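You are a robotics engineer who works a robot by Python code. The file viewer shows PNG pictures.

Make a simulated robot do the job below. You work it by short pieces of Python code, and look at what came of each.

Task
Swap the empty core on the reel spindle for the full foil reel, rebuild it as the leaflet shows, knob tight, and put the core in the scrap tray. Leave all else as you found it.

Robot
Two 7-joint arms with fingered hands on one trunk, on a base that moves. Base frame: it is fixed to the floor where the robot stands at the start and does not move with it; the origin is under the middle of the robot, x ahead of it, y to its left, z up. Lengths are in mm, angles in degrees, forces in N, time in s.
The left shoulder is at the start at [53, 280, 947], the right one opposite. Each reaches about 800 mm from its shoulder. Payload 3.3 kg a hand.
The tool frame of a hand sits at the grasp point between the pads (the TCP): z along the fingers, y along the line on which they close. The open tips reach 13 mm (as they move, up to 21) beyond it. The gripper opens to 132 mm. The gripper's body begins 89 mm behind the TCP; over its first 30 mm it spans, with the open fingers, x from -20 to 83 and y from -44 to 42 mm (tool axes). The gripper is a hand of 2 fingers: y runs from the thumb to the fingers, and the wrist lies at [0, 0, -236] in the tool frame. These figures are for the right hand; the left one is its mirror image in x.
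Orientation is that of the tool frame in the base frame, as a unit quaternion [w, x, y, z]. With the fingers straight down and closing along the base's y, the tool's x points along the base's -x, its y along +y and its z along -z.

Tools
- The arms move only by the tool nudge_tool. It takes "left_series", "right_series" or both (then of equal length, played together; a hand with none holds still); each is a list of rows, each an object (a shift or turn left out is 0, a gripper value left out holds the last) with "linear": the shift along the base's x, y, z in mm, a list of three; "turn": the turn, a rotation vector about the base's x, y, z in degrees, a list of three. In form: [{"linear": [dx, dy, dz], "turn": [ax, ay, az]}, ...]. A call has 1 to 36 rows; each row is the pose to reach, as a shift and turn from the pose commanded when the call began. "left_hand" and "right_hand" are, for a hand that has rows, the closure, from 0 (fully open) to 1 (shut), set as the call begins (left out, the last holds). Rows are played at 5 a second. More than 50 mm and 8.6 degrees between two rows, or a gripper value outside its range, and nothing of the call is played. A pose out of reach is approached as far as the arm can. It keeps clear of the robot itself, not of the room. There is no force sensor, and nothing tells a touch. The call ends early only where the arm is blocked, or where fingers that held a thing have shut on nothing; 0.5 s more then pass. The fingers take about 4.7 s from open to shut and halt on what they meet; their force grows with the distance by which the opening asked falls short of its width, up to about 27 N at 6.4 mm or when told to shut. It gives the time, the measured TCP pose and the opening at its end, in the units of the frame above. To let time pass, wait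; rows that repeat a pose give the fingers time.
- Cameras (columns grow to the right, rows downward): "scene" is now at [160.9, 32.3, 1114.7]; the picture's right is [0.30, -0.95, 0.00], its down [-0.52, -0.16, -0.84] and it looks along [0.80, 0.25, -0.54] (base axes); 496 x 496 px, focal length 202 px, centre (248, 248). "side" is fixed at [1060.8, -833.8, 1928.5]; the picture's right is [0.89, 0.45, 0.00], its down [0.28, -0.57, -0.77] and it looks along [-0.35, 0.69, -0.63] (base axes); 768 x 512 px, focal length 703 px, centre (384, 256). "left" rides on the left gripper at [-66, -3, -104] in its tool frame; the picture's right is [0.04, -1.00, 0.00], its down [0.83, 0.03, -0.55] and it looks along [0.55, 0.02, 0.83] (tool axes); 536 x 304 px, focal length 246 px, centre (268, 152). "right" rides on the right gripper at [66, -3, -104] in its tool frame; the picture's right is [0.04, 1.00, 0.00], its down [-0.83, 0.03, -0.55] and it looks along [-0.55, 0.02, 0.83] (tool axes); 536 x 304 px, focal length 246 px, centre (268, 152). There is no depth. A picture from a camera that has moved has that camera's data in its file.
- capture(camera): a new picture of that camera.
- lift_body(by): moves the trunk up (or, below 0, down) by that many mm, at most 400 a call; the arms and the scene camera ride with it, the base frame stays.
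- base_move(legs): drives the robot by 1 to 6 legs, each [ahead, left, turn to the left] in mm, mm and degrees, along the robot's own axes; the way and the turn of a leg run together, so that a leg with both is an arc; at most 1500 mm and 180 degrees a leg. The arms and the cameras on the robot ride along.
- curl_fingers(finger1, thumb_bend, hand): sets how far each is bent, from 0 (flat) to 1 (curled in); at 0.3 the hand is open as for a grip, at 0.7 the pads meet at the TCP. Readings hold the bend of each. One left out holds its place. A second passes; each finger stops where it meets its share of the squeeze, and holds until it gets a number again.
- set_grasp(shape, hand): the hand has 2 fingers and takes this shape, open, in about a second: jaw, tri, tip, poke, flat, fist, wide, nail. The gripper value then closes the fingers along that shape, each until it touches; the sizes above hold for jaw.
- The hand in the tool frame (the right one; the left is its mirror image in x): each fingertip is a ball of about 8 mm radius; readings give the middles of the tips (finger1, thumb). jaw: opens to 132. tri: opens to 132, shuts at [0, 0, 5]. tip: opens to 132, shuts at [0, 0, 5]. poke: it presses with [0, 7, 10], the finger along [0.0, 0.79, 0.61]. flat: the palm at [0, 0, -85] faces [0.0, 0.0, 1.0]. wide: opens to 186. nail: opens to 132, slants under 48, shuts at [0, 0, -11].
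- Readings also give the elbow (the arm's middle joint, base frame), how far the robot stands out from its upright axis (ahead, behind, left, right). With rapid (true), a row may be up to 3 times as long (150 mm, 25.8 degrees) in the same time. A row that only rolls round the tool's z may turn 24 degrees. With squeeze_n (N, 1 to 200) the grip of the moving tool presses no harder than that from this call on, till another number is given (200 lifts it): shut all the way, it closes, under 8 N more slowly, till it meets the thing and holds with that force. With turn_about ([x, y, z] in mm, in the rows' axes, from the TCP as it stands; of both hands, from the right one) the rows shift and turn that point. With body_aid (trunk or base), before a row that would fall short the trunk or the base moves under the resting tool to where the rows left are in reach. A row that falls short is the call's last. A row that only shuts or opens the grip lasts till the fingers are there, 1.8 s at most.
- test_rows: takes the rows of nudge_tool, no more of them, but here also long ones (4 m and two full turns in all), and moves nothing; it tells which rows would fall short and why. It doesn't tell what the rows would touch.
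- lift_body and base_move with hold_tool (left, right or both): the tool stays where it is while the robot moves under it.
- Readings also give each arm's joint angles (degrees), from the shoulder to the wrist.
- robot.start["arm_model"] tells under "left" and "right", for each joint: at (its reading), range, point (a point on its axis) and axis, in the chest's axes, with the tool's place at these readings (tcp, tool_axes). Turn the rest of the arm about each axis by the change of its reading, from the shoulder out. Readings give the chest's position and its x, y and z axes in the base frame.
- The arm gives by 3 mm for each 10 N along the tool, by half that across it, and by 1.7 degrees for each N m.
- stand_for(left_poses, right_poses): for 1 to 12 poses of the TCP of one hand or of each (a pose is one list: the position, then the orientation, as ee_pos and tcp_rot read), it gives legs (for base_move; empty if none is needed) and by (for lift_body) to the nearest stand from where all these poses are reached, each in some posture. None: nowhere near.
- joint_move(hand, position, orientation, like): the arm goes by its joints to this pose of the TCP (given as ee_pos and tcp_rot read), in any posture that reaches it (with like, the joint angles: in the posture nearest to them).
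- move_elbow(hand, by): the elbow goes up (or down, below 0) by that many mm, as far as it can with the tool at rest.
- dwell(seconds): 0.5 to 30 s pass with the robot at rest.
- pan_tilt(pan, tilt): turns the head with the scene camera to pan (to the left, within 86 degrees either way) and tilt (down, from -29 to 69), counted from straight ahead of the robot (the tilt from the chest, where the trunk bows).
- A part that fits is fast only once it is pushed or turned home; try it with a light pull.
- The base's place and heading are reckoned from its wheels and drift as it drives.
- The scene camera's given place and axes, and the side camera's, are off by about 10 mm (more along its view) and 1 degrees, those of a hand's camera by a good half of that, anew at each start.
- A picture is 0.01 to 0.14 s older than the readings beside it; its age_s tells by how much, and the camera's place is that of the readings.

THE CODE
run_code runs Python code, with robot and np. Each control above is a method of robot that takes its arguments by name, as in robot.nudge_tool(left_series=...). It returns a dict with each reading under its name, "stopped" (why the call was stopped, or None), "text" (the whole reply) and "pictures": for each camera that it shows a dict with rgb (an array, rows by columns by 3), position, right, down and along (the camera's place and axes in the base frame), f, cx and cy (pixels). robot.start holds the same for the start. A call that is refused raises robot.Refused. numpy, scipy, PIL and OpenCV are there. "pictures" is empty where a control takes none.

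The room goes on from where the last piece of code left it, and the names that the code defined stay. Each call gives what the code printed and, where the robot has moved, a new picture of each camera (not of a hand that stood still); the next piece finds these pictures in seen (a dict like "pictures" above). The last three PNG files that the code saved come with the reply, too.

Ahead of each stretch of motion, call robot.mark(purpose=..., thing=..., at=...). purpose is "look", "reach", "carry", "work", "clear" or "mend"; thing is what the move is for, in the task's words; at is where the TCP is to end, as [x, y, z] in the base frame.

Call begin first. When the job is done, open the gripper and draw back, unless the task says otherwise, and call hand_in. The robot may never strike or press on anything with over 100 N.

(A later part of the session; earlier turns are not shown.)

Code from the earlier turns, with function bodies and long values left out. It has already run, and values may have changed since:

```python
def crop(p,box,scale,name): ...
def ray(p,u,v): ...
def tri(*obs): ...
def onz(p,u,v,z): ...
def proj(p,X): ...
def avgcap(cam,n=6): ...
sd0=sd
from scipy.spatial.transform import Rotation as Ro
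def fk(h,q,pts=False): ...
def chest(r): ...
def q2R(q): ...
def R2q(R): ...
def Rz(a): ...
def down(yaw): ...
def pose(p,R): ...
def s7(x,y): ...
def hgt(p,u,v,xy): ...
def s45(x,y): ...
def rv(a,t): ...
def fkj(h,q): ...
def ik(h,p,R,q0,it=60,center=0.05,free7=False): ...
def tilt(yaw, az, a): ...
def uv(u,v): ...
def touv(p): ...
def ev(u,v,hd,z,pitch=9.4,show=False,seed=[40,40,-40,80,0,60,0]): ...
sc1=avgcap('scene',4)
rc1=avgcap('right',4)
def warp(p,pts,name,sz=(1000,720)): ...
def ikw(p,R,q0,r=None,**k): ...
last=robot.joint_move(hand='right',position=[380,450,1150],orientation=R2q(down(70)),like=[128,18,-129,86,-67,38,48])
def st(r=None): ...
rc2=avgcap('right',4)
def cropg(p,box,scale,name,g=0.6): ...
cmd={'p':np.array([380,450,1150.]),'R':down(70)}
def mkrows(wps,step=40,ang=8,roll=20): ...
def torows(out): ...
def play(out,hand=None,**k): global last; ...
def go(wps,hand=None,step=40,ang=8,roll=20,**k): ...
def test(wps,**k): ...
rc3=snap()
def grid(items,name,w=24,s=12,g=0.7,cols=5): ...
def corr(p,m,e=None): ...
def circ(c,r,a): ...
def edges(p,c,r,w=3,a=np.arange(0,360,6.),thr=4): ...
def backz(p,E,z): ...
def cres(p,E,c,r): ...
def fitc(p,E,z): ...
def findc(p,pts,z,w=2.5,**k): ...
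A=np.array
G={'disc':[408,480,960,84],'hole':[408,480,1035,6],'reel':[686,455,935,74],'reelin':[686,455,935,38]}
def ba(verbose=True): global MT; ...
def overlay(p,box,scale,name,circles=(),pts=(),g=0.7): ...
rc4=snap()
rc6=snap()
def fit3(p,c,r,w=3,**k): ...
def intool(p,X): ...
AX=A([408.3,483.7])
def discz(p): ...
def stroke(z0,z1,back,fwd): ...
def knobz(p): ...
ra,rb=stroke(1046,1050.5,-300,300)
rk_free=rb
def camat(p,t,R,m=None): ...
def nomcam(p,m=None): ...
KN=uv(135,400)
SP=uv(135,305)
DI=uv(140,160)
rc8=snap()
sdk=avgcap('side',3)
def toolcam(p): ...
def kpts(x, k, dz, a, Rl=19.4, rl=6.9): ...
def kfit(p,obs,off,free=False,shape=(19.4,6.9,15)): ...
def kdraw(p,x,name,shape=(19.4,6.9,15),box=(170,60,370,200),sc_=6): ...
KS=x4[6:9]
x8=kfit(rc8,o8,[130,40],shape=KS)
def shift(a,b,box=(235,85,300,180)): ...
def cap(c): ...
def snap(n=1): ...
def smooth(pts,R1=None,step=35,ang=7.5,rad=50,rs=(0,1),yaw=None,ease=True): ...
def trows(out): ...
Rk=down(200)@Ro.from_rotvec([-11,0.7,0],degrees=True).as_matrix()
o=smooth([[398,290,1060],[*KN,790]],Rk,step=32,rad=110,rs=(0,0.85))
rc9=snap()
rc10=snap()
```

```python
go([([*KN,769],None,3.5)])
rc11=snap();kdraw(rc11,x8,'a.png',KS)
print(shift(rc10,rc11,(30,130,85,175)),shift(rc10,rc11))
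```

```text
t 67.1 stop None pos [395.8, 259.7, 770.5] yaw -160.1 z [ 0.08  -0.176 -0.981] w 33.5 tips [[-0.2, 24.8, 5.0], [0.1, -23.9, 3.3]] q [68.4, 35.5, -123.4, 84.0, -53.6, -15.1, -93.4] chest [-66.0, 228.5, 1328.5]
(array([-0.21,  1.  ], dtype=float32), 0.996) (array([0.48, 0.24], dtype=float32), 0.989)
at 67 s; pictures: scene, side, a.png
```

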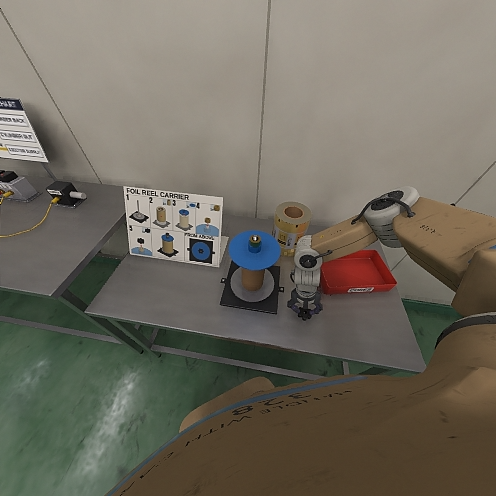

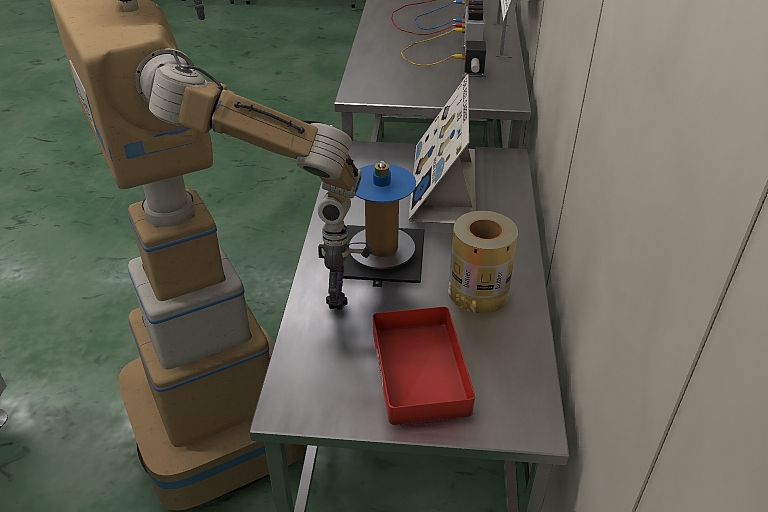

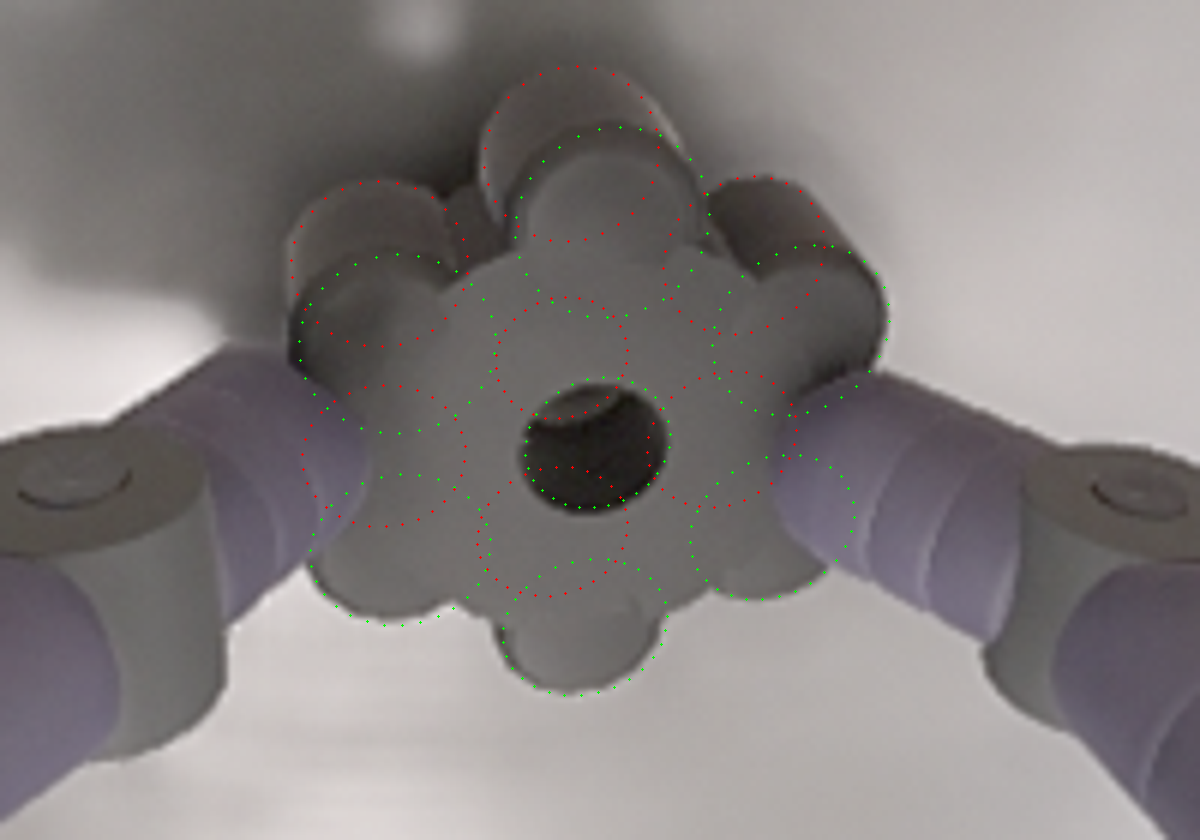

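```python
robot.mark(purpose='clear',thing='knob',at=[float(KN[0]),float(KN[1]),805])
go([(None,None),([*KN,805],down(200),14)],hand=0.53)
rc12=snap()
robot.mark(purpose='reach',thing='brass spacer',at=[408.3,483.7,1013])
play(smooth([[400,290,1075],[*AX,1058]],down(225),step=45,rad=100))
rc13=snap()
overlay(nomcam(rc12),(170,30,370,170),6,'a.png',[([*KN,764],6.2),([*KN,764],26.7)],g=.55)
overlay(nomcam(rc13),(200,40,340,150),8,'b.png',[([*AX,1029.3],6),([*AX,1018],17),([*AX,998],22)],g=.55)
```

```text
t 69.2 stop None pos [397.1, 257.6, 805.4] yaw -160.1 z [ 0.002  0.    -1.   ] w 62.2 tips [[0.0, 39.6, 5.6], [0.1, -39.9, 3.5]] q [72.4, 50.4, -122.2, 98.5, -45.3, -17.5, -100.2] chest [-65.3, 229.4, 1327.5]
t 72.6 stop None pos [409.4, 483.9, 1058.8] yaw -135.3 z [-0.003  0.001 -1.   ] w 62.0 tips [[0.0, 39.6, 5.6], [0.1, -39.9, 3.5]] q [110.2, 16.8, -125.2, 70.8, -68.1, 27.4, -115.7] chest [-65.3, 231.0, 1328.5]
at 73 s; pictures: scene, right, side, a.png, b.png
```

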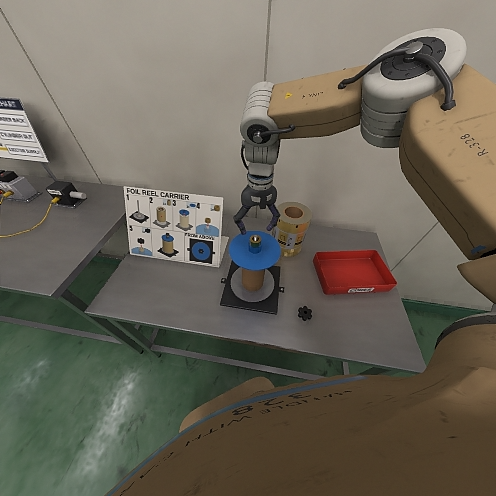

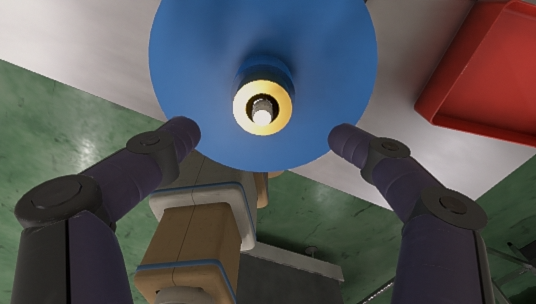

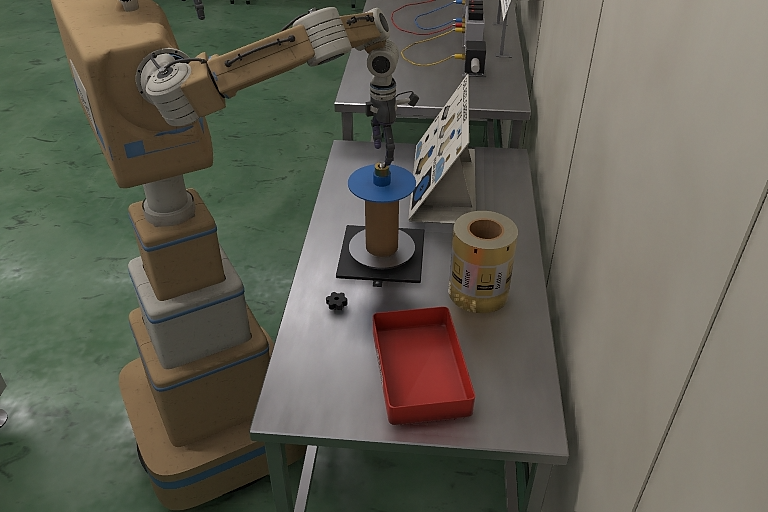

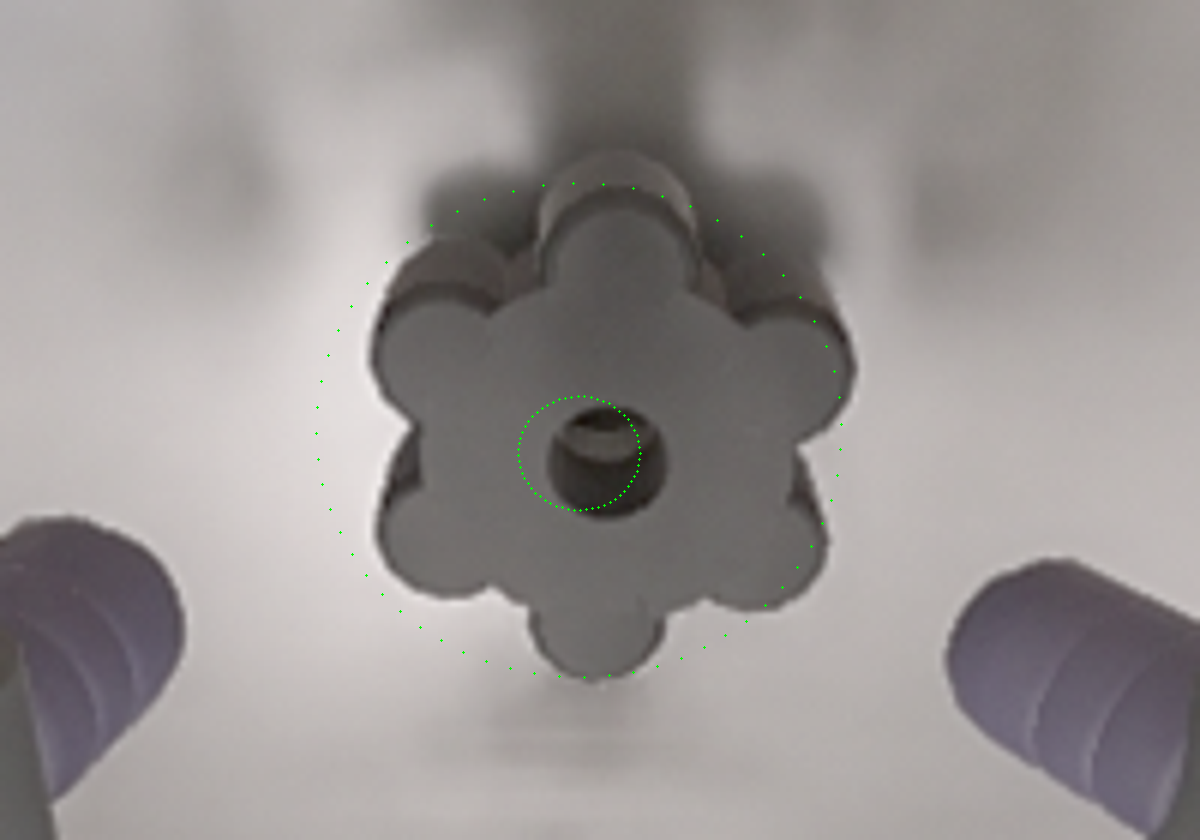

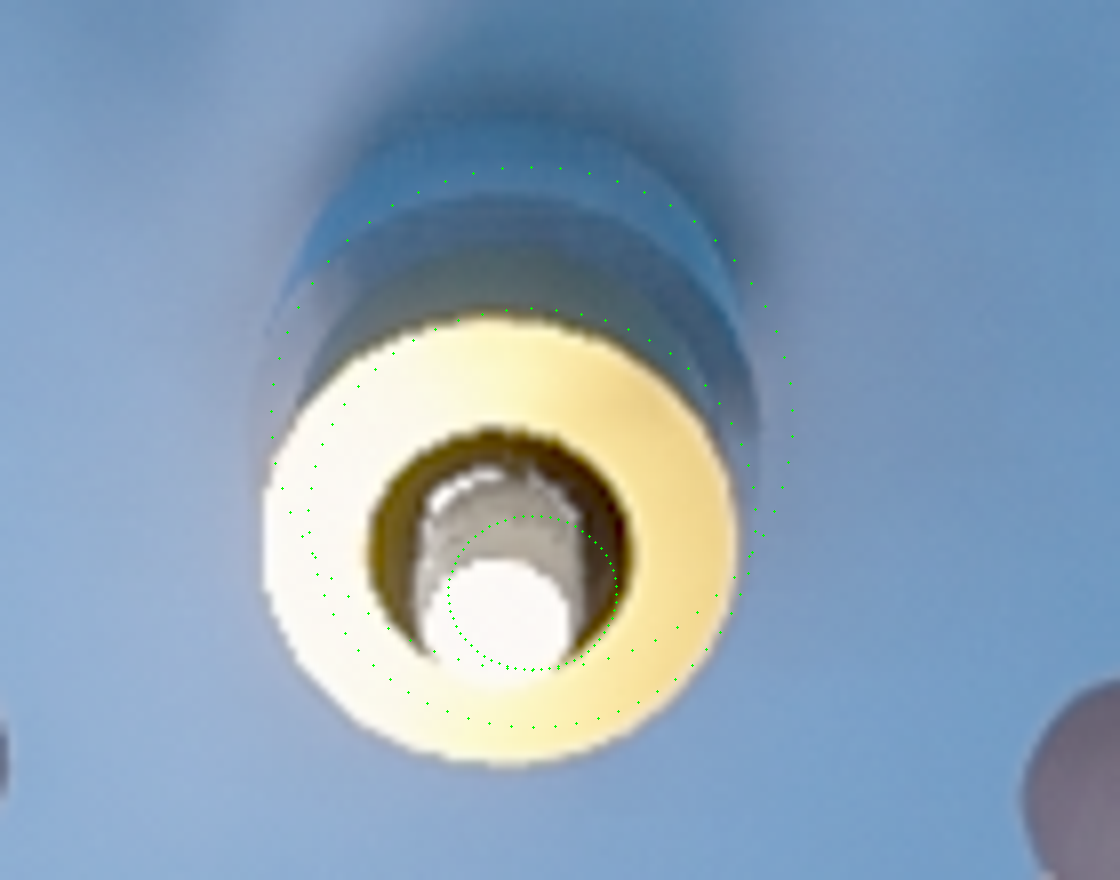

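```python
for p in(rc3,rc4,ra,rk_free,rc8,rc13):
    print(p['cmd'][0],p['r']['right_ee_pos'],fit3(nomcam(p),G['disc'][:3],85.1,w=6,a=np.arange(0,360,2.))[0].round(1),fit3(corr(p,MT),G['disc'][:3],85.1,w=6,a=np.arange(0,360,2.))[0].round(1),fit3(camat(p,p['r']['right_ee_pos'],q2R(p['r']['right_tcp_rot'])),G['disc'][:3],85.1,w=6,a=np.arange(0,360,2.))[0].round(1),p['r']['robot x, y, heading'])
q=nomcam(rc13)
E1=findc(q,A([(263,535),(500,316),(740,540),(503,767)])/8+[200,40],1018);E2=findc(q,A([(368,550),(500,427),(634,550),(400,630),(600,635)])/8+[200,40],1018,w=1.5)
for z in(1016,1018,1020):print(fitc(q,E1,z),fitc(q,E2,z))
for z in(994,998,1002):print(fitc(q,A([(510,197),(700,285),(758,420),(340,260),(262,370)])/8+[200,40],z))
scN=cap('scene');print(shift(sc1,scN,(120,180,225,270)),shift(sc1,scN,(315,245,400,300)))
sdN=cap('side');print(shift(sd0,sdN,(440,200,530,320)),shift(sdk,sdN,(115,300,250,480)))
overlay(q,(130,0,410,200),4,'a.png',[(G['disc'][:3],85.1)])
```

```text
[ 405.  473. 1085.] [404.8, 472.5, 1084.3] [407.1 484.3 973.2] [408. 484. 972.] [406.6 483.3 972.4] [-68.5, 227.3, 55.5]
[ 408.   483.8 1042.5] [407.2, 483.7, 1042.2] [407.5 484.2 973.5] [407.6 482.7 972.5] [406.5 483.7 973.2] [-68.5, 227.3, 55.5]
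[ 408.3  483.7 1046. ] [408.2, 484.1, 1045.5] [407.7 483.9 973.1] [407.8 484.3 973.2] [406.9 483.8 972.5] [-68.5, 227.3, 55.5]
[ 408.3  483.7 1050.5] [407.4, 484.3, 1050.5] [406.8 483.6 972.1] [406.6 483.1 974.2] [405.7 483.7 972.2] [-68.5, 227.3, 55.5]
[ 408.3  483.7 1078. ] [408.0, 484.5, 1079.2] [406.2 482.9 972. ] [406.7 483.7 971.9] [406.1 483.2 973.1] [-68.5, 227.3, 55.5]
[ 408.3  483.7 1058. ] [409.4, 483.9, 1058.8] [405.4 483.9 972.5] [408.3 483.6 972.1] [406.2 484.2 973.4] [-68.5, 227.3, 55.5]
(array([ 404.4022922 ,  483.21917017, 1016.        ]), np.float64(18.487146726590257)) (array([ 404.40074492,  483.1293294 , 1016.        ]), np.float64(10.445762721569775))
(array([ 405.02373783,  483.85282548, 1018.        ]), np.float64(18.22665622933929)) (array([ 405.02221234,  483.7642506 , 1018.        ]), np.float64(10.29857820044967))
(array([ 405.64518345,  484.48648079, 1020.        ]), np.float64(17.966165734152394)) (array([ 405.64367976,  484.3991718 , 1020.        ]), np.float64(10.151393679604423))
(array([404.34983869, 482.70063588, 994.        ]), np.float64(22.059798924209847))
(array([405.42722048, 483.81053201, 998.        ]), np.float64(21.521561562810852))
(array([ 406.50460227,  484.92042815, 1002.        ]), np.float64(20.983324190477322))
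(array([-0.29,  0.  ], dtype=float32), 0.993) (array([0.12, 0.01], dtype=float32), 0.994)
(array([ 0.03, -0.07], dtype=float32), 0.992) (array([0.05, 0.01], dtype=float32), 1.0)
at 73 s; pictures: a.png
```

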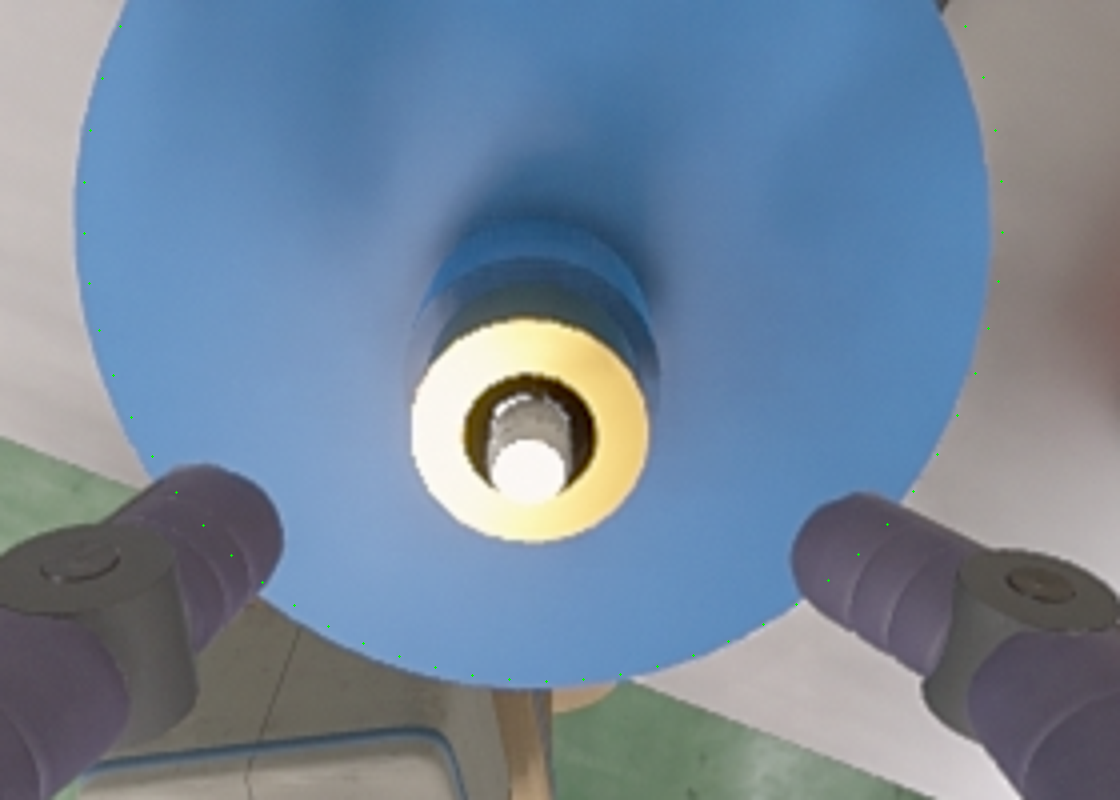

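```python
robot.mark(purpose='reach',thing='brass spacer',at=[406,483.8,1014.5])
go([([406,483.8,1030],None,14),([406,483.8,1014.5],None,8)],hand=0.6)
rc14=snap()
def rel(p,c,r,w=5,**k):
    q=nomcam(p);c,E=fit3(q,c,r,w=w,**k);print('centre',c.round(1),'in tool',(p['cmd'][1].T@(c-p['cmd'][0])).round(1),len(E));return c
cd=rel(rc14,[406,483.8,972.5],85.1,a=np.arange(0,360,2.));cs=rel(rc14,[406,483.8,1019],18.05);rel(rc14,cs,10.2,w=2)
overlay(nomcam(rc14),(170,50,370,190),6,'a.png',[(cs,18.05),([406,483.8,1019],10.2)],g=.7)
```

```text
t 74.0 stop None pos [406.5, 485.1, 1015.6] yaw -135.3 z [-0.003  0.001 -1.   ] w 52.8 tips [[0.1, 34.1, 4.8], [0.6, -35.0, 4.2]] q [104.8, 16.4, -125.7, 69.9, -64.4, 23.6, -114.6] chest [-65.3, 231.1, 1328.5]
centre [405.7 483.2 972.5] in tool [-0.6  0.3 42. ] 110
centre [ 405.6  483.4 1018.9] in tool [-0.5 -0.  -4.4] 60
centre [ 406.1  483.9 1020. ] in tool [ 0.2  0.  -5.5] 48
at 74 s; pictures: scene, right, side, a.png
```

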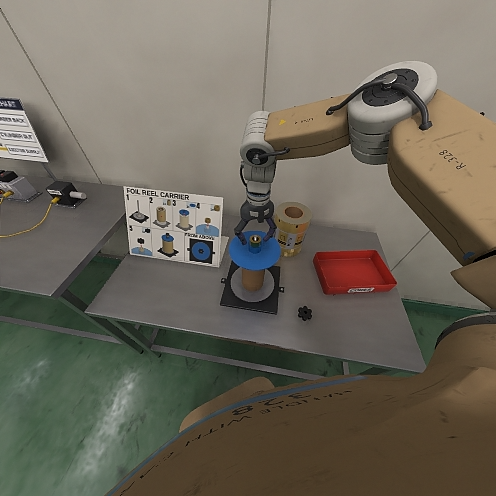

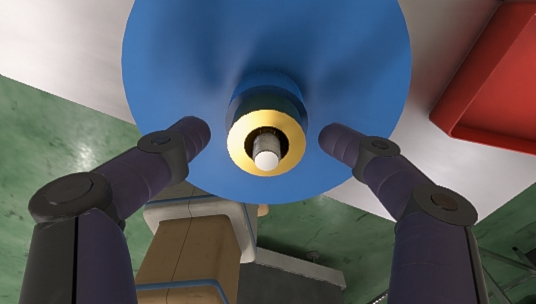

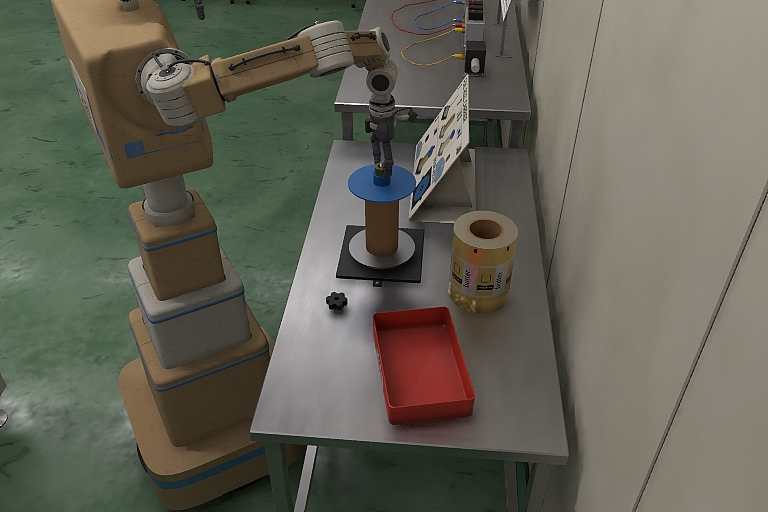

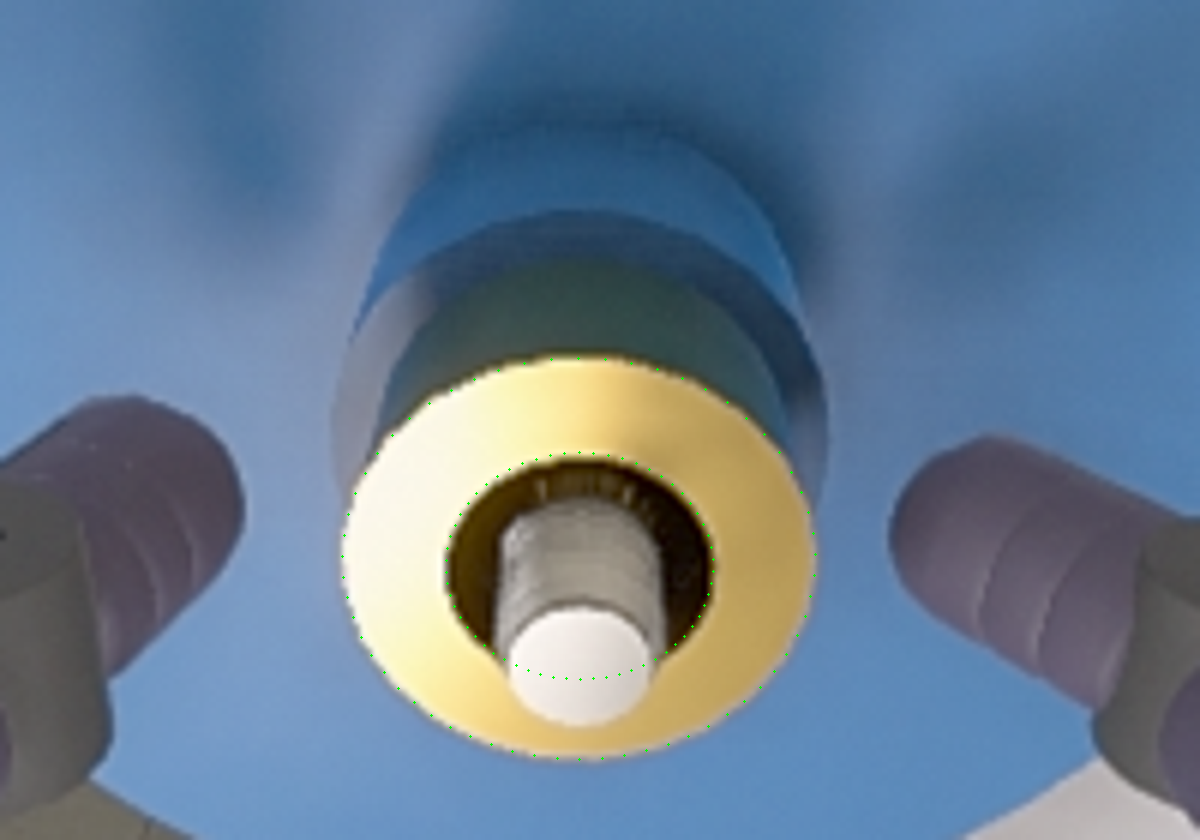

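```python
robot.mark(purpose='carry',thing='brass spacer',at=[float(SP[0]),float(SP[1]),756])
go([(None,None),(None,None),([406,483.8,1026],None,3)],hand=1.0,squeeze_n=16)
rc15=snap()
cd=rel(rc15,[406,483.8,972.5],85.1,a=np.arange(0,360,2.));cs=rel(rc15,[406,483.8,1030.4],18.05)
overlay(nomcam(rc15),(170,50,370,190),6,'a.png',[(cs,18.05)],g=.7)
```

```text
t 76.6 stop None pos [404.6, 483.0, 1026.3] yaw -135.3 z [-0.003  0.003 -1.   ] w 28.6 tips [[-0.4, 22.5, 4.6], [0.0, -21.7, 4.3]] q [106.3, 16.9, -125.2, 71.1, -65.4, 24.0, -114.4] chest [-65.3, 231.1, 1328.5]
centre [406.4 484.  973.1] in tool [ 0.4  0.2 52.9] 100
centre [ 406.1  483.7 1031. ] in tool [-0.   0.2 -5. ] 56
at 77 s; pictures: scene, right, side, a.png
```

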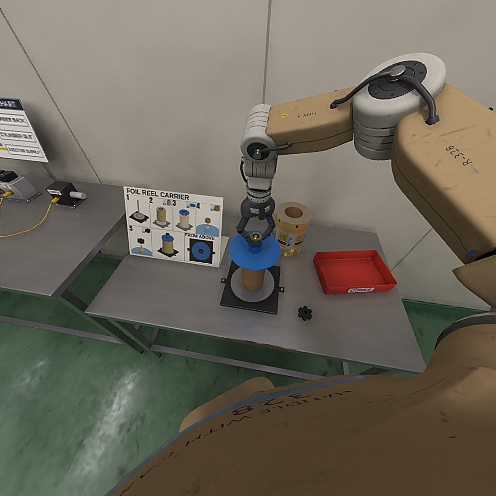

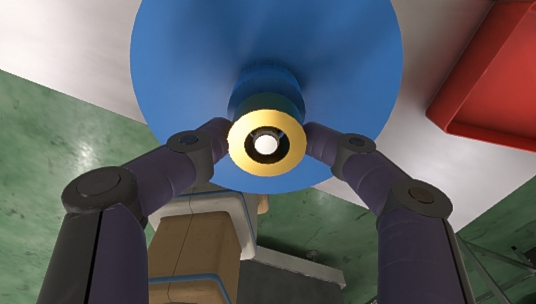

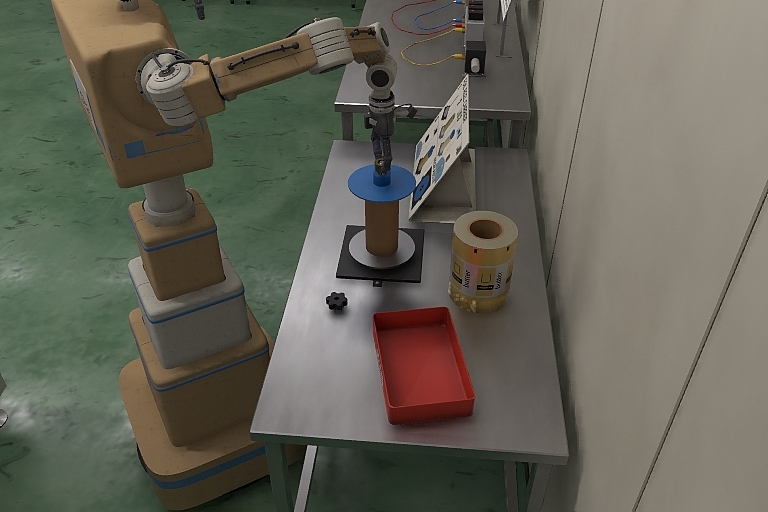

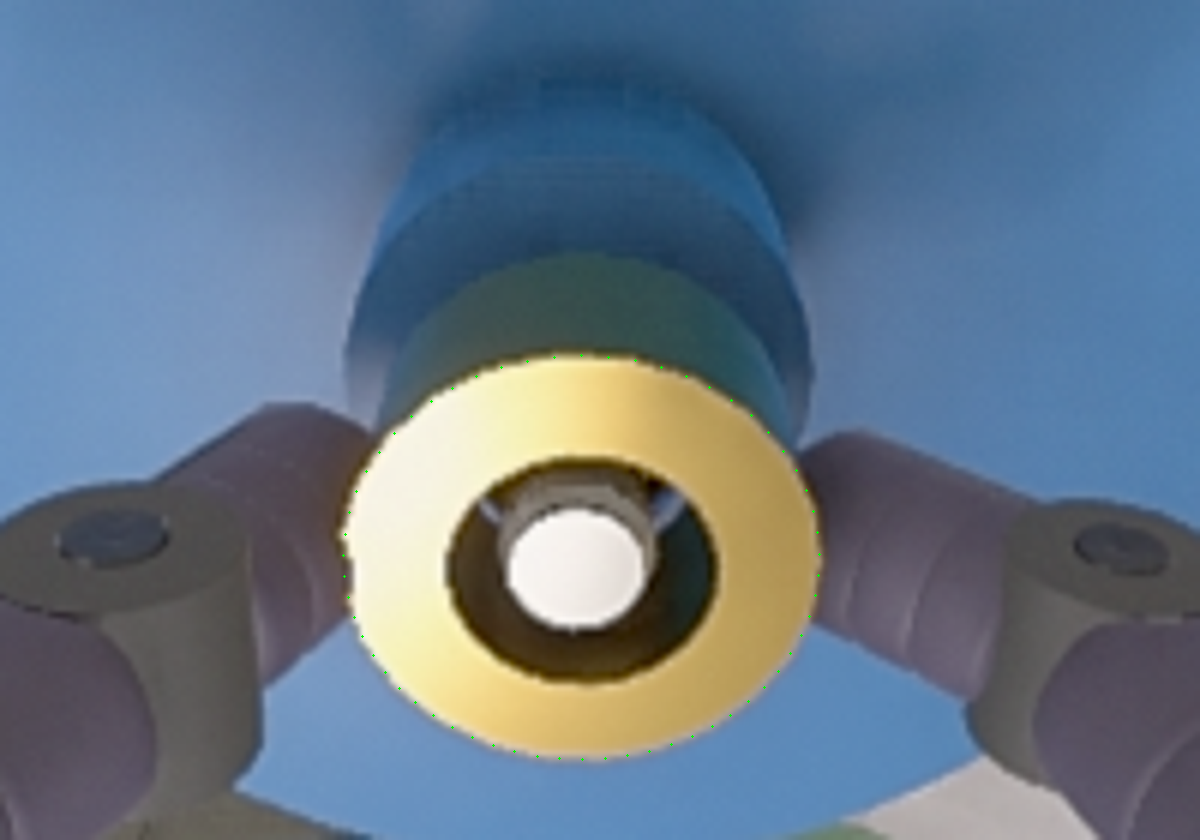

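```python
go([([406,483.8,1056],None,7.5)])
rc16=snap()
o=smooth([[412,290,1056],[*SP,900],[*SP,764]],down(195),step=45,rad=[80,60]);o+=[(A([*SP,z]),down(195)) for z in(759,756,754)]
play(o)
rc17=snap()
cs=rel(rc16,[406,483.8,1061],18.05);cd=rel(rc16,[406,483.8,972.5],85.1,a=np.arange(0,360,2.))
cs=rel(rc17,[*SP,759],18.05)
overlay(nomcam(rc16),(170,30,370,190),6,'b.png',g=.7)
overlay(nomcam(rc17),(170,50,370,190),6,'a.png',[(cs,18.05)],g=.7)
```

```text
t 77.8 stop None pos [406.3, 482.6, 1056.1] yaw -135.3 z [-0.001  0.002 -1.   ] w 28.6 tips [[-0.4, 22.5, 4.6], [0.0, -21.7, 4.3]] q [109.9, 16.9, -124.7, 71.5, -68.1, 26.7, -115.0] chest [-65.3, 231.1, 1328.5]
t 81.4 stop None pos [431.7, 169.4, 754.0] yaw -164.9 z [ 0.002 -0.002 -1.   ] w 28.5 tips [[-0.3, 22.7, 4.7], [0.0, -21.7, 4.3]] q [60.6, 59.7, -123.0, 90.3, -30.9, -14.9, -112.5] chest [-64.8, 228.1, 1328.2]
centre [ 406.3  483.9 1061.4] in tool [ 0.2  0.2 -5.4] 56
centre [406.2 484.1 972.8] in tool [ 0.3 -0.  83.2] 83
centre [431.4 169.8 758.9] in tool [-0.2  0.5 -4.9] 56
at 81 s; pictures: scene, right, side, b.png, a.png
```

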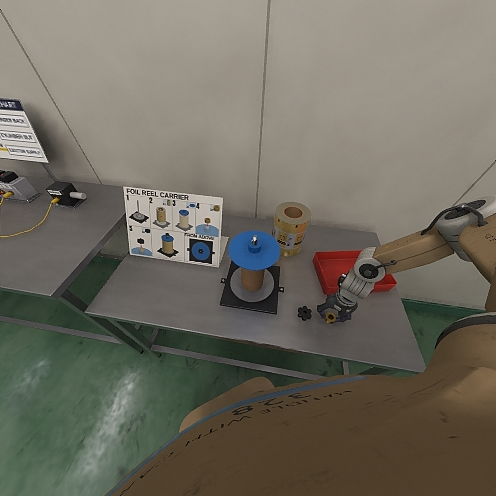

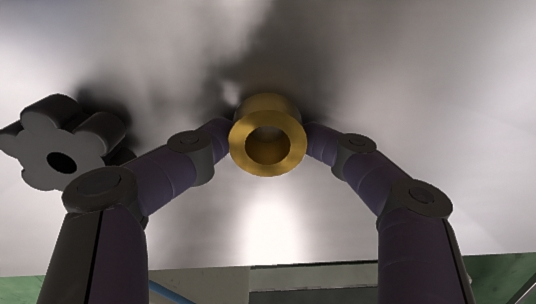

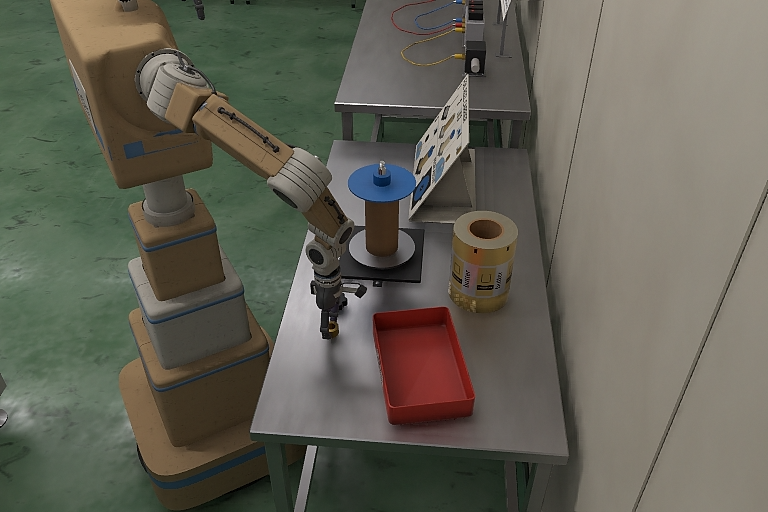

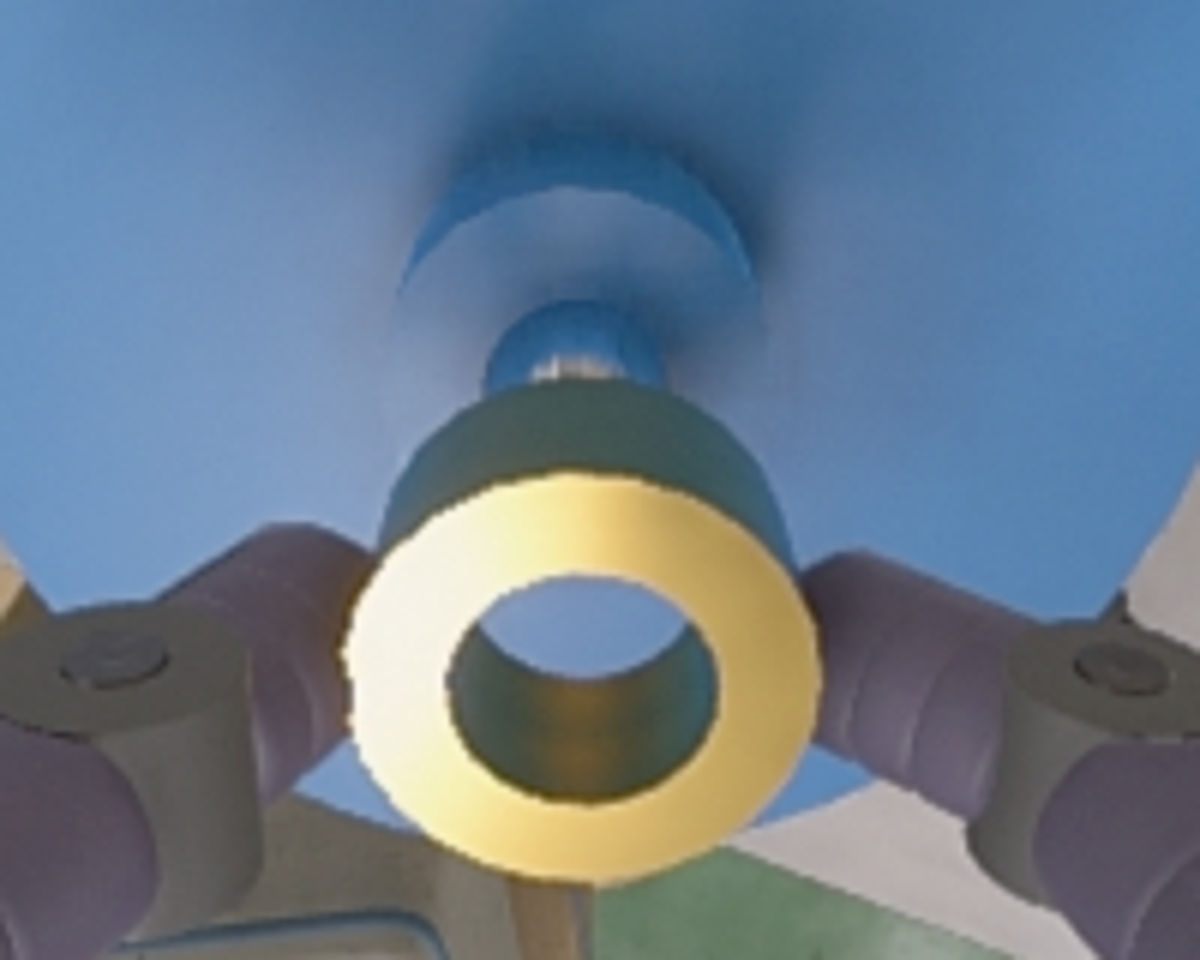

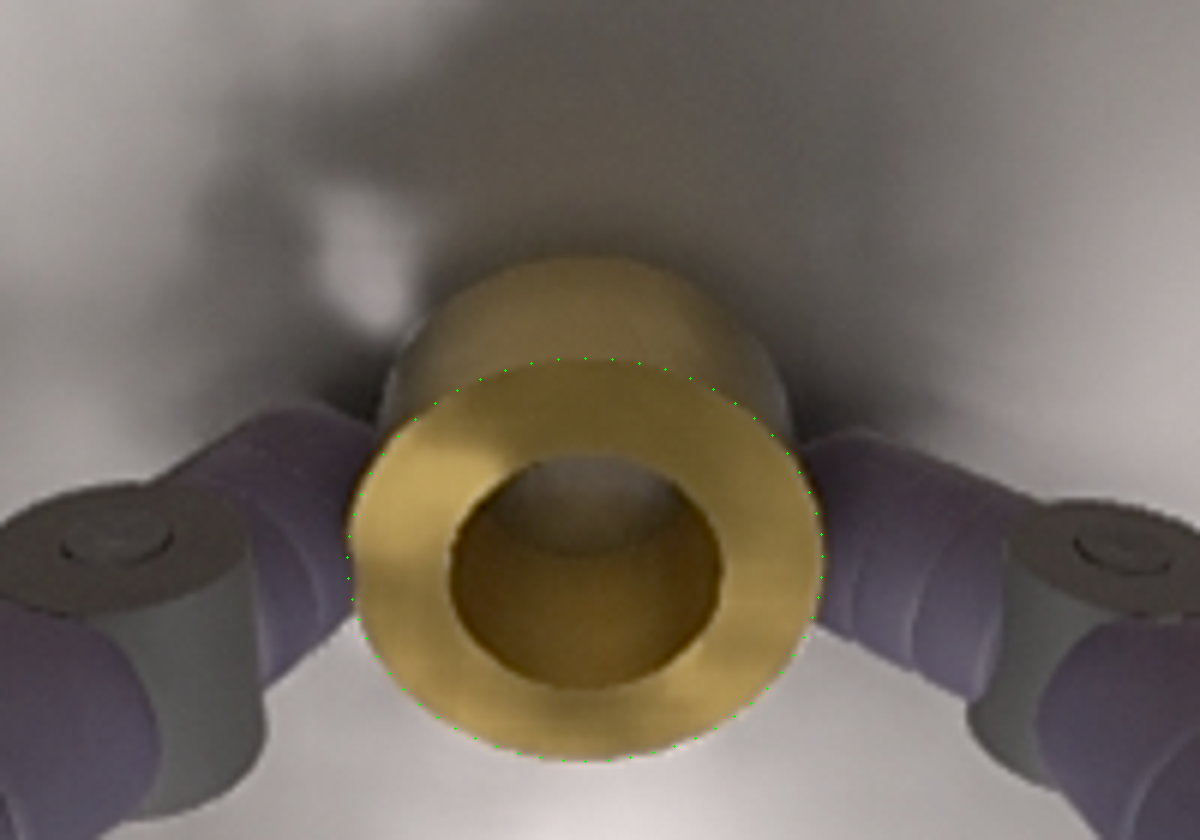

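```python
KT,e=tri((nomcam(rc12),170+607/6,30+463/6),(nomcam(rc17),62,162.5));print(KT,e)
robot.mark(purpose='clear',thing='brass spacer',at=[float(SP[0]),float(SP[1]),790])
go([(None,None),([*SP,790],None,14)],hand=0.55)
rc18=snap();SPT=rel(rc18,[*SP,759],18.05)
robot.mark(purpose='reach',thing='blue disc',at=[406,483.8,991])
AX=A([406.1,483.8])
play(smooth([[*SP,900],[412,290,1070],[*AX,1062],[*AX,1035]],down(225),step=45,rad=[60,80,20],rs=(0,.85)),hand=0.53)
rc19=snap()
cd=rel(rc19,[406,483.8,972.5],85.1,a=np.arange(0,360,2.))
overlay(nomcam(rc18),(170,30,370,190),6,'b.png',[(SPT,18.05)],g=.7)
overlay(nomcam(rc19),(200,40,340,160),8,'a.png',[([*cd[:2],998.5],21.5)],g=.7)
cropg(cap('side'),(355,135,410,200),14,'c.png')
```

```text
[397.5 256.  764.2] [0.5, 0.5]
t 85.2 stop None pos [431.8, 170.4, 790.7] yaw -164.9 z [ 0.002 -0.002 -1.   ] w 58.6 tips [[-0.5, 37.2, 4.9], [0.0, -38.4, 4.8]] q [65.9, 64.7, -121.9, 98.1, -37.0, -17.0, -111.3] chest [-64.5, 228.2, 1328.2]
centre [431.7 169.  760.4] in tool [-0.2  1.2 29.6] 57
t 89.0 stop None pos [407.1, 482.8, 1036.3] yaw -135.2 z [-0.003 -0.003 -1.   ] w 61.7 tips [[0.8, 38.5, 4.4], [0.5, -39.5, 4.5]] q [106.1, 17.1, -122.1, 69.5, -69.4, 23.5, -116.8] chest [-65.4, 230.5, 1329.5]
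centre [405.2 484.3 971.2] in tool [-0.3 -1.  63.8] 111
at 89 s; pictures: scene, right, side, b.png, a.png, c.png
```

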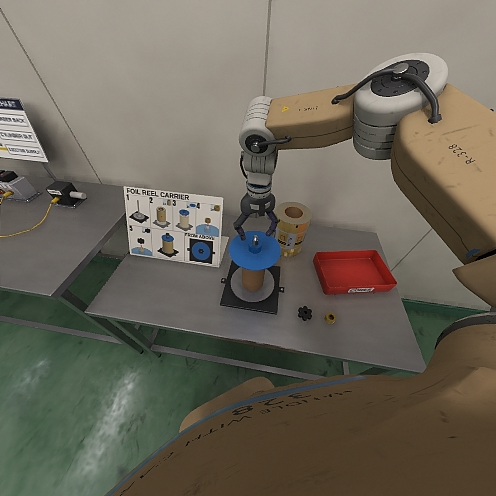

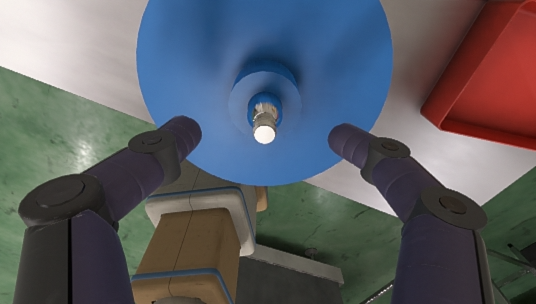

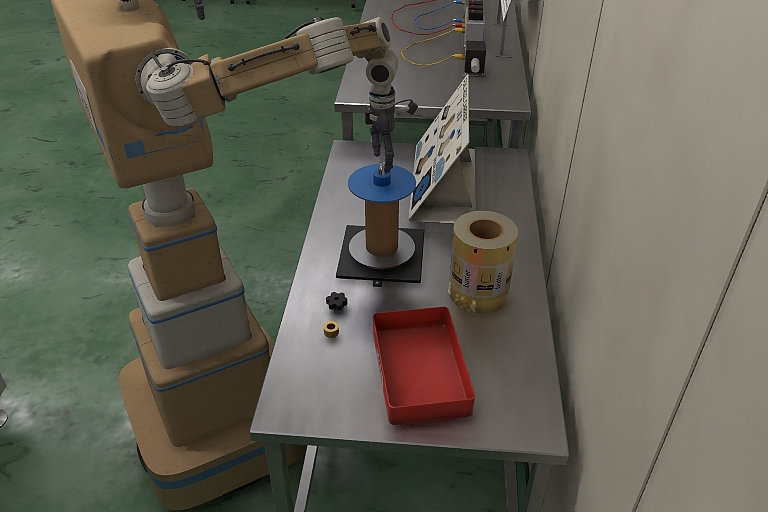

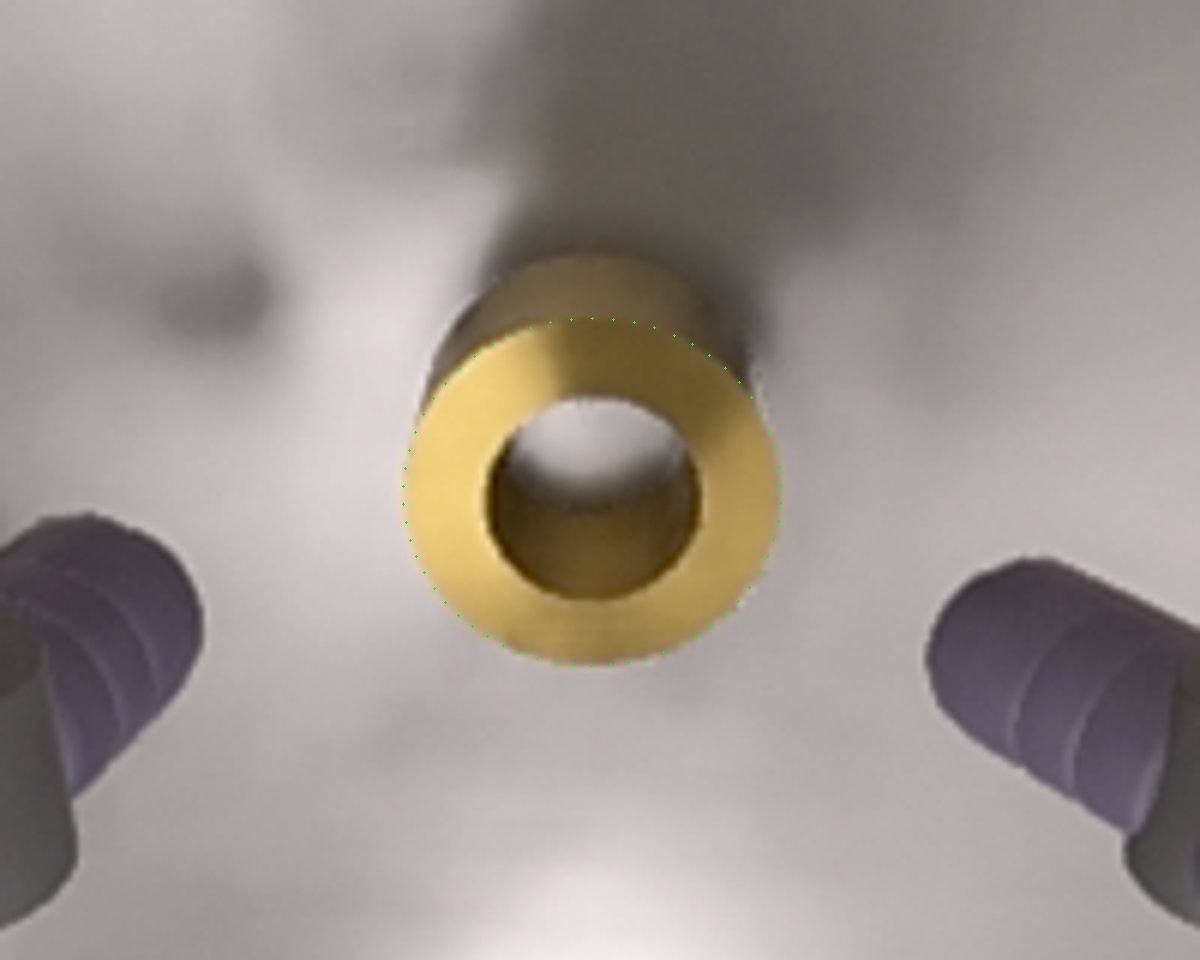

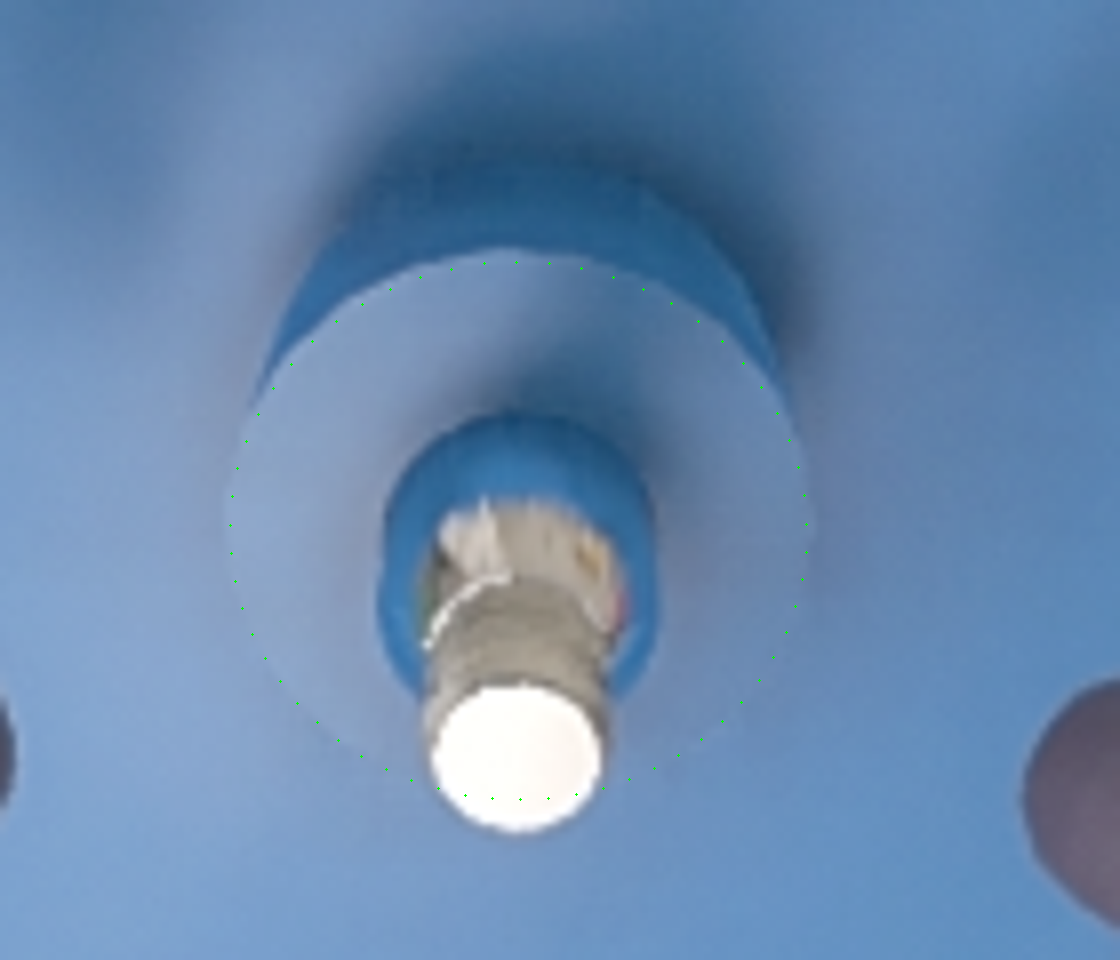

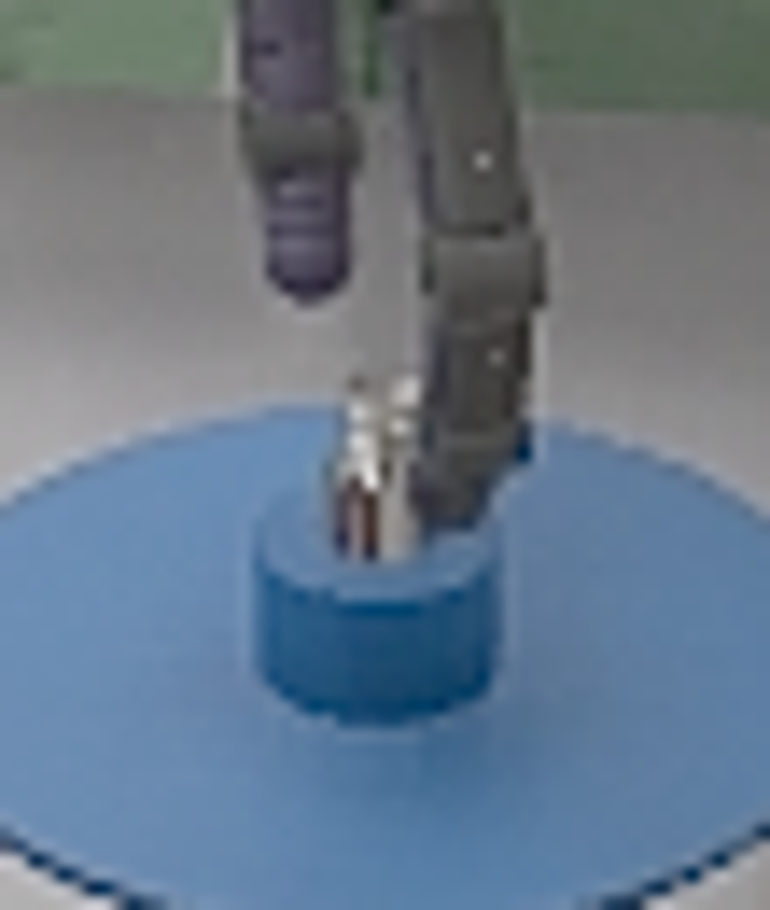

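```python
AX=A([405.7,484.1])
go([([*AX,1003],None,16),([*AX,990.5],None,7)])
rc20=snap();rel(rc20,[406,483.8,972.5],85.1,a=np.arange(0,360,2.))
robot.mark(purpose='carry',thing='blue disc',at=[float(DI[0]),float(DI[1]),775])
go([(None,None),(None,None),([*AX,999],None,3),([*AX,1014],None,5)],hand=1.0,squeeze_n=22)
rc21=snap();cd=rel(rc21,[406,483.8,996],85.1,a=np.arange(0,360,2.))
overlay(nomcam(rc21),(90,0,450,260),3,'a.png',[(cd,85.1)],g=.7)
cropg(cap('side'),(335,130,430,230),9,'c.png')
```

```text
t 90.5 stop None pos [407.6, 483.7, 990.3] yaw -135.2 z [-0.005 -0.004 -1.   ] w 61.7 tips [[0.8, 38.5, 4.4], [0.5, -39.5, 4.5]] q [100.3, 16.5, -123.2, 67.3, -65.2, 20.3, -116.8] chest [-65.4, 230.6, 1329.5]
centre [404.9 485.  973.1] in tool [ 0.1 -1.2 17.4] 108
t 93.5 stop None pos [405.5, 483.3, 1014.5] yaw -135.2 z [-0.001 -0.003 -1.   ] w 35.9 tips [[-0.1, 25.8, 5.1], [-0.3, -25.4, 3.8]] q [103.4, 16.8, -122.4, 68.7, -67.5, 21.9, -116.6] chest [-65.1, 230.7, 1329.5]
centre [405.7 484.3 996.5] in tool [ 0.1 -0.1 17.5] 97
at 94 s; pictures: scene, right, side, a.png, c.png
```

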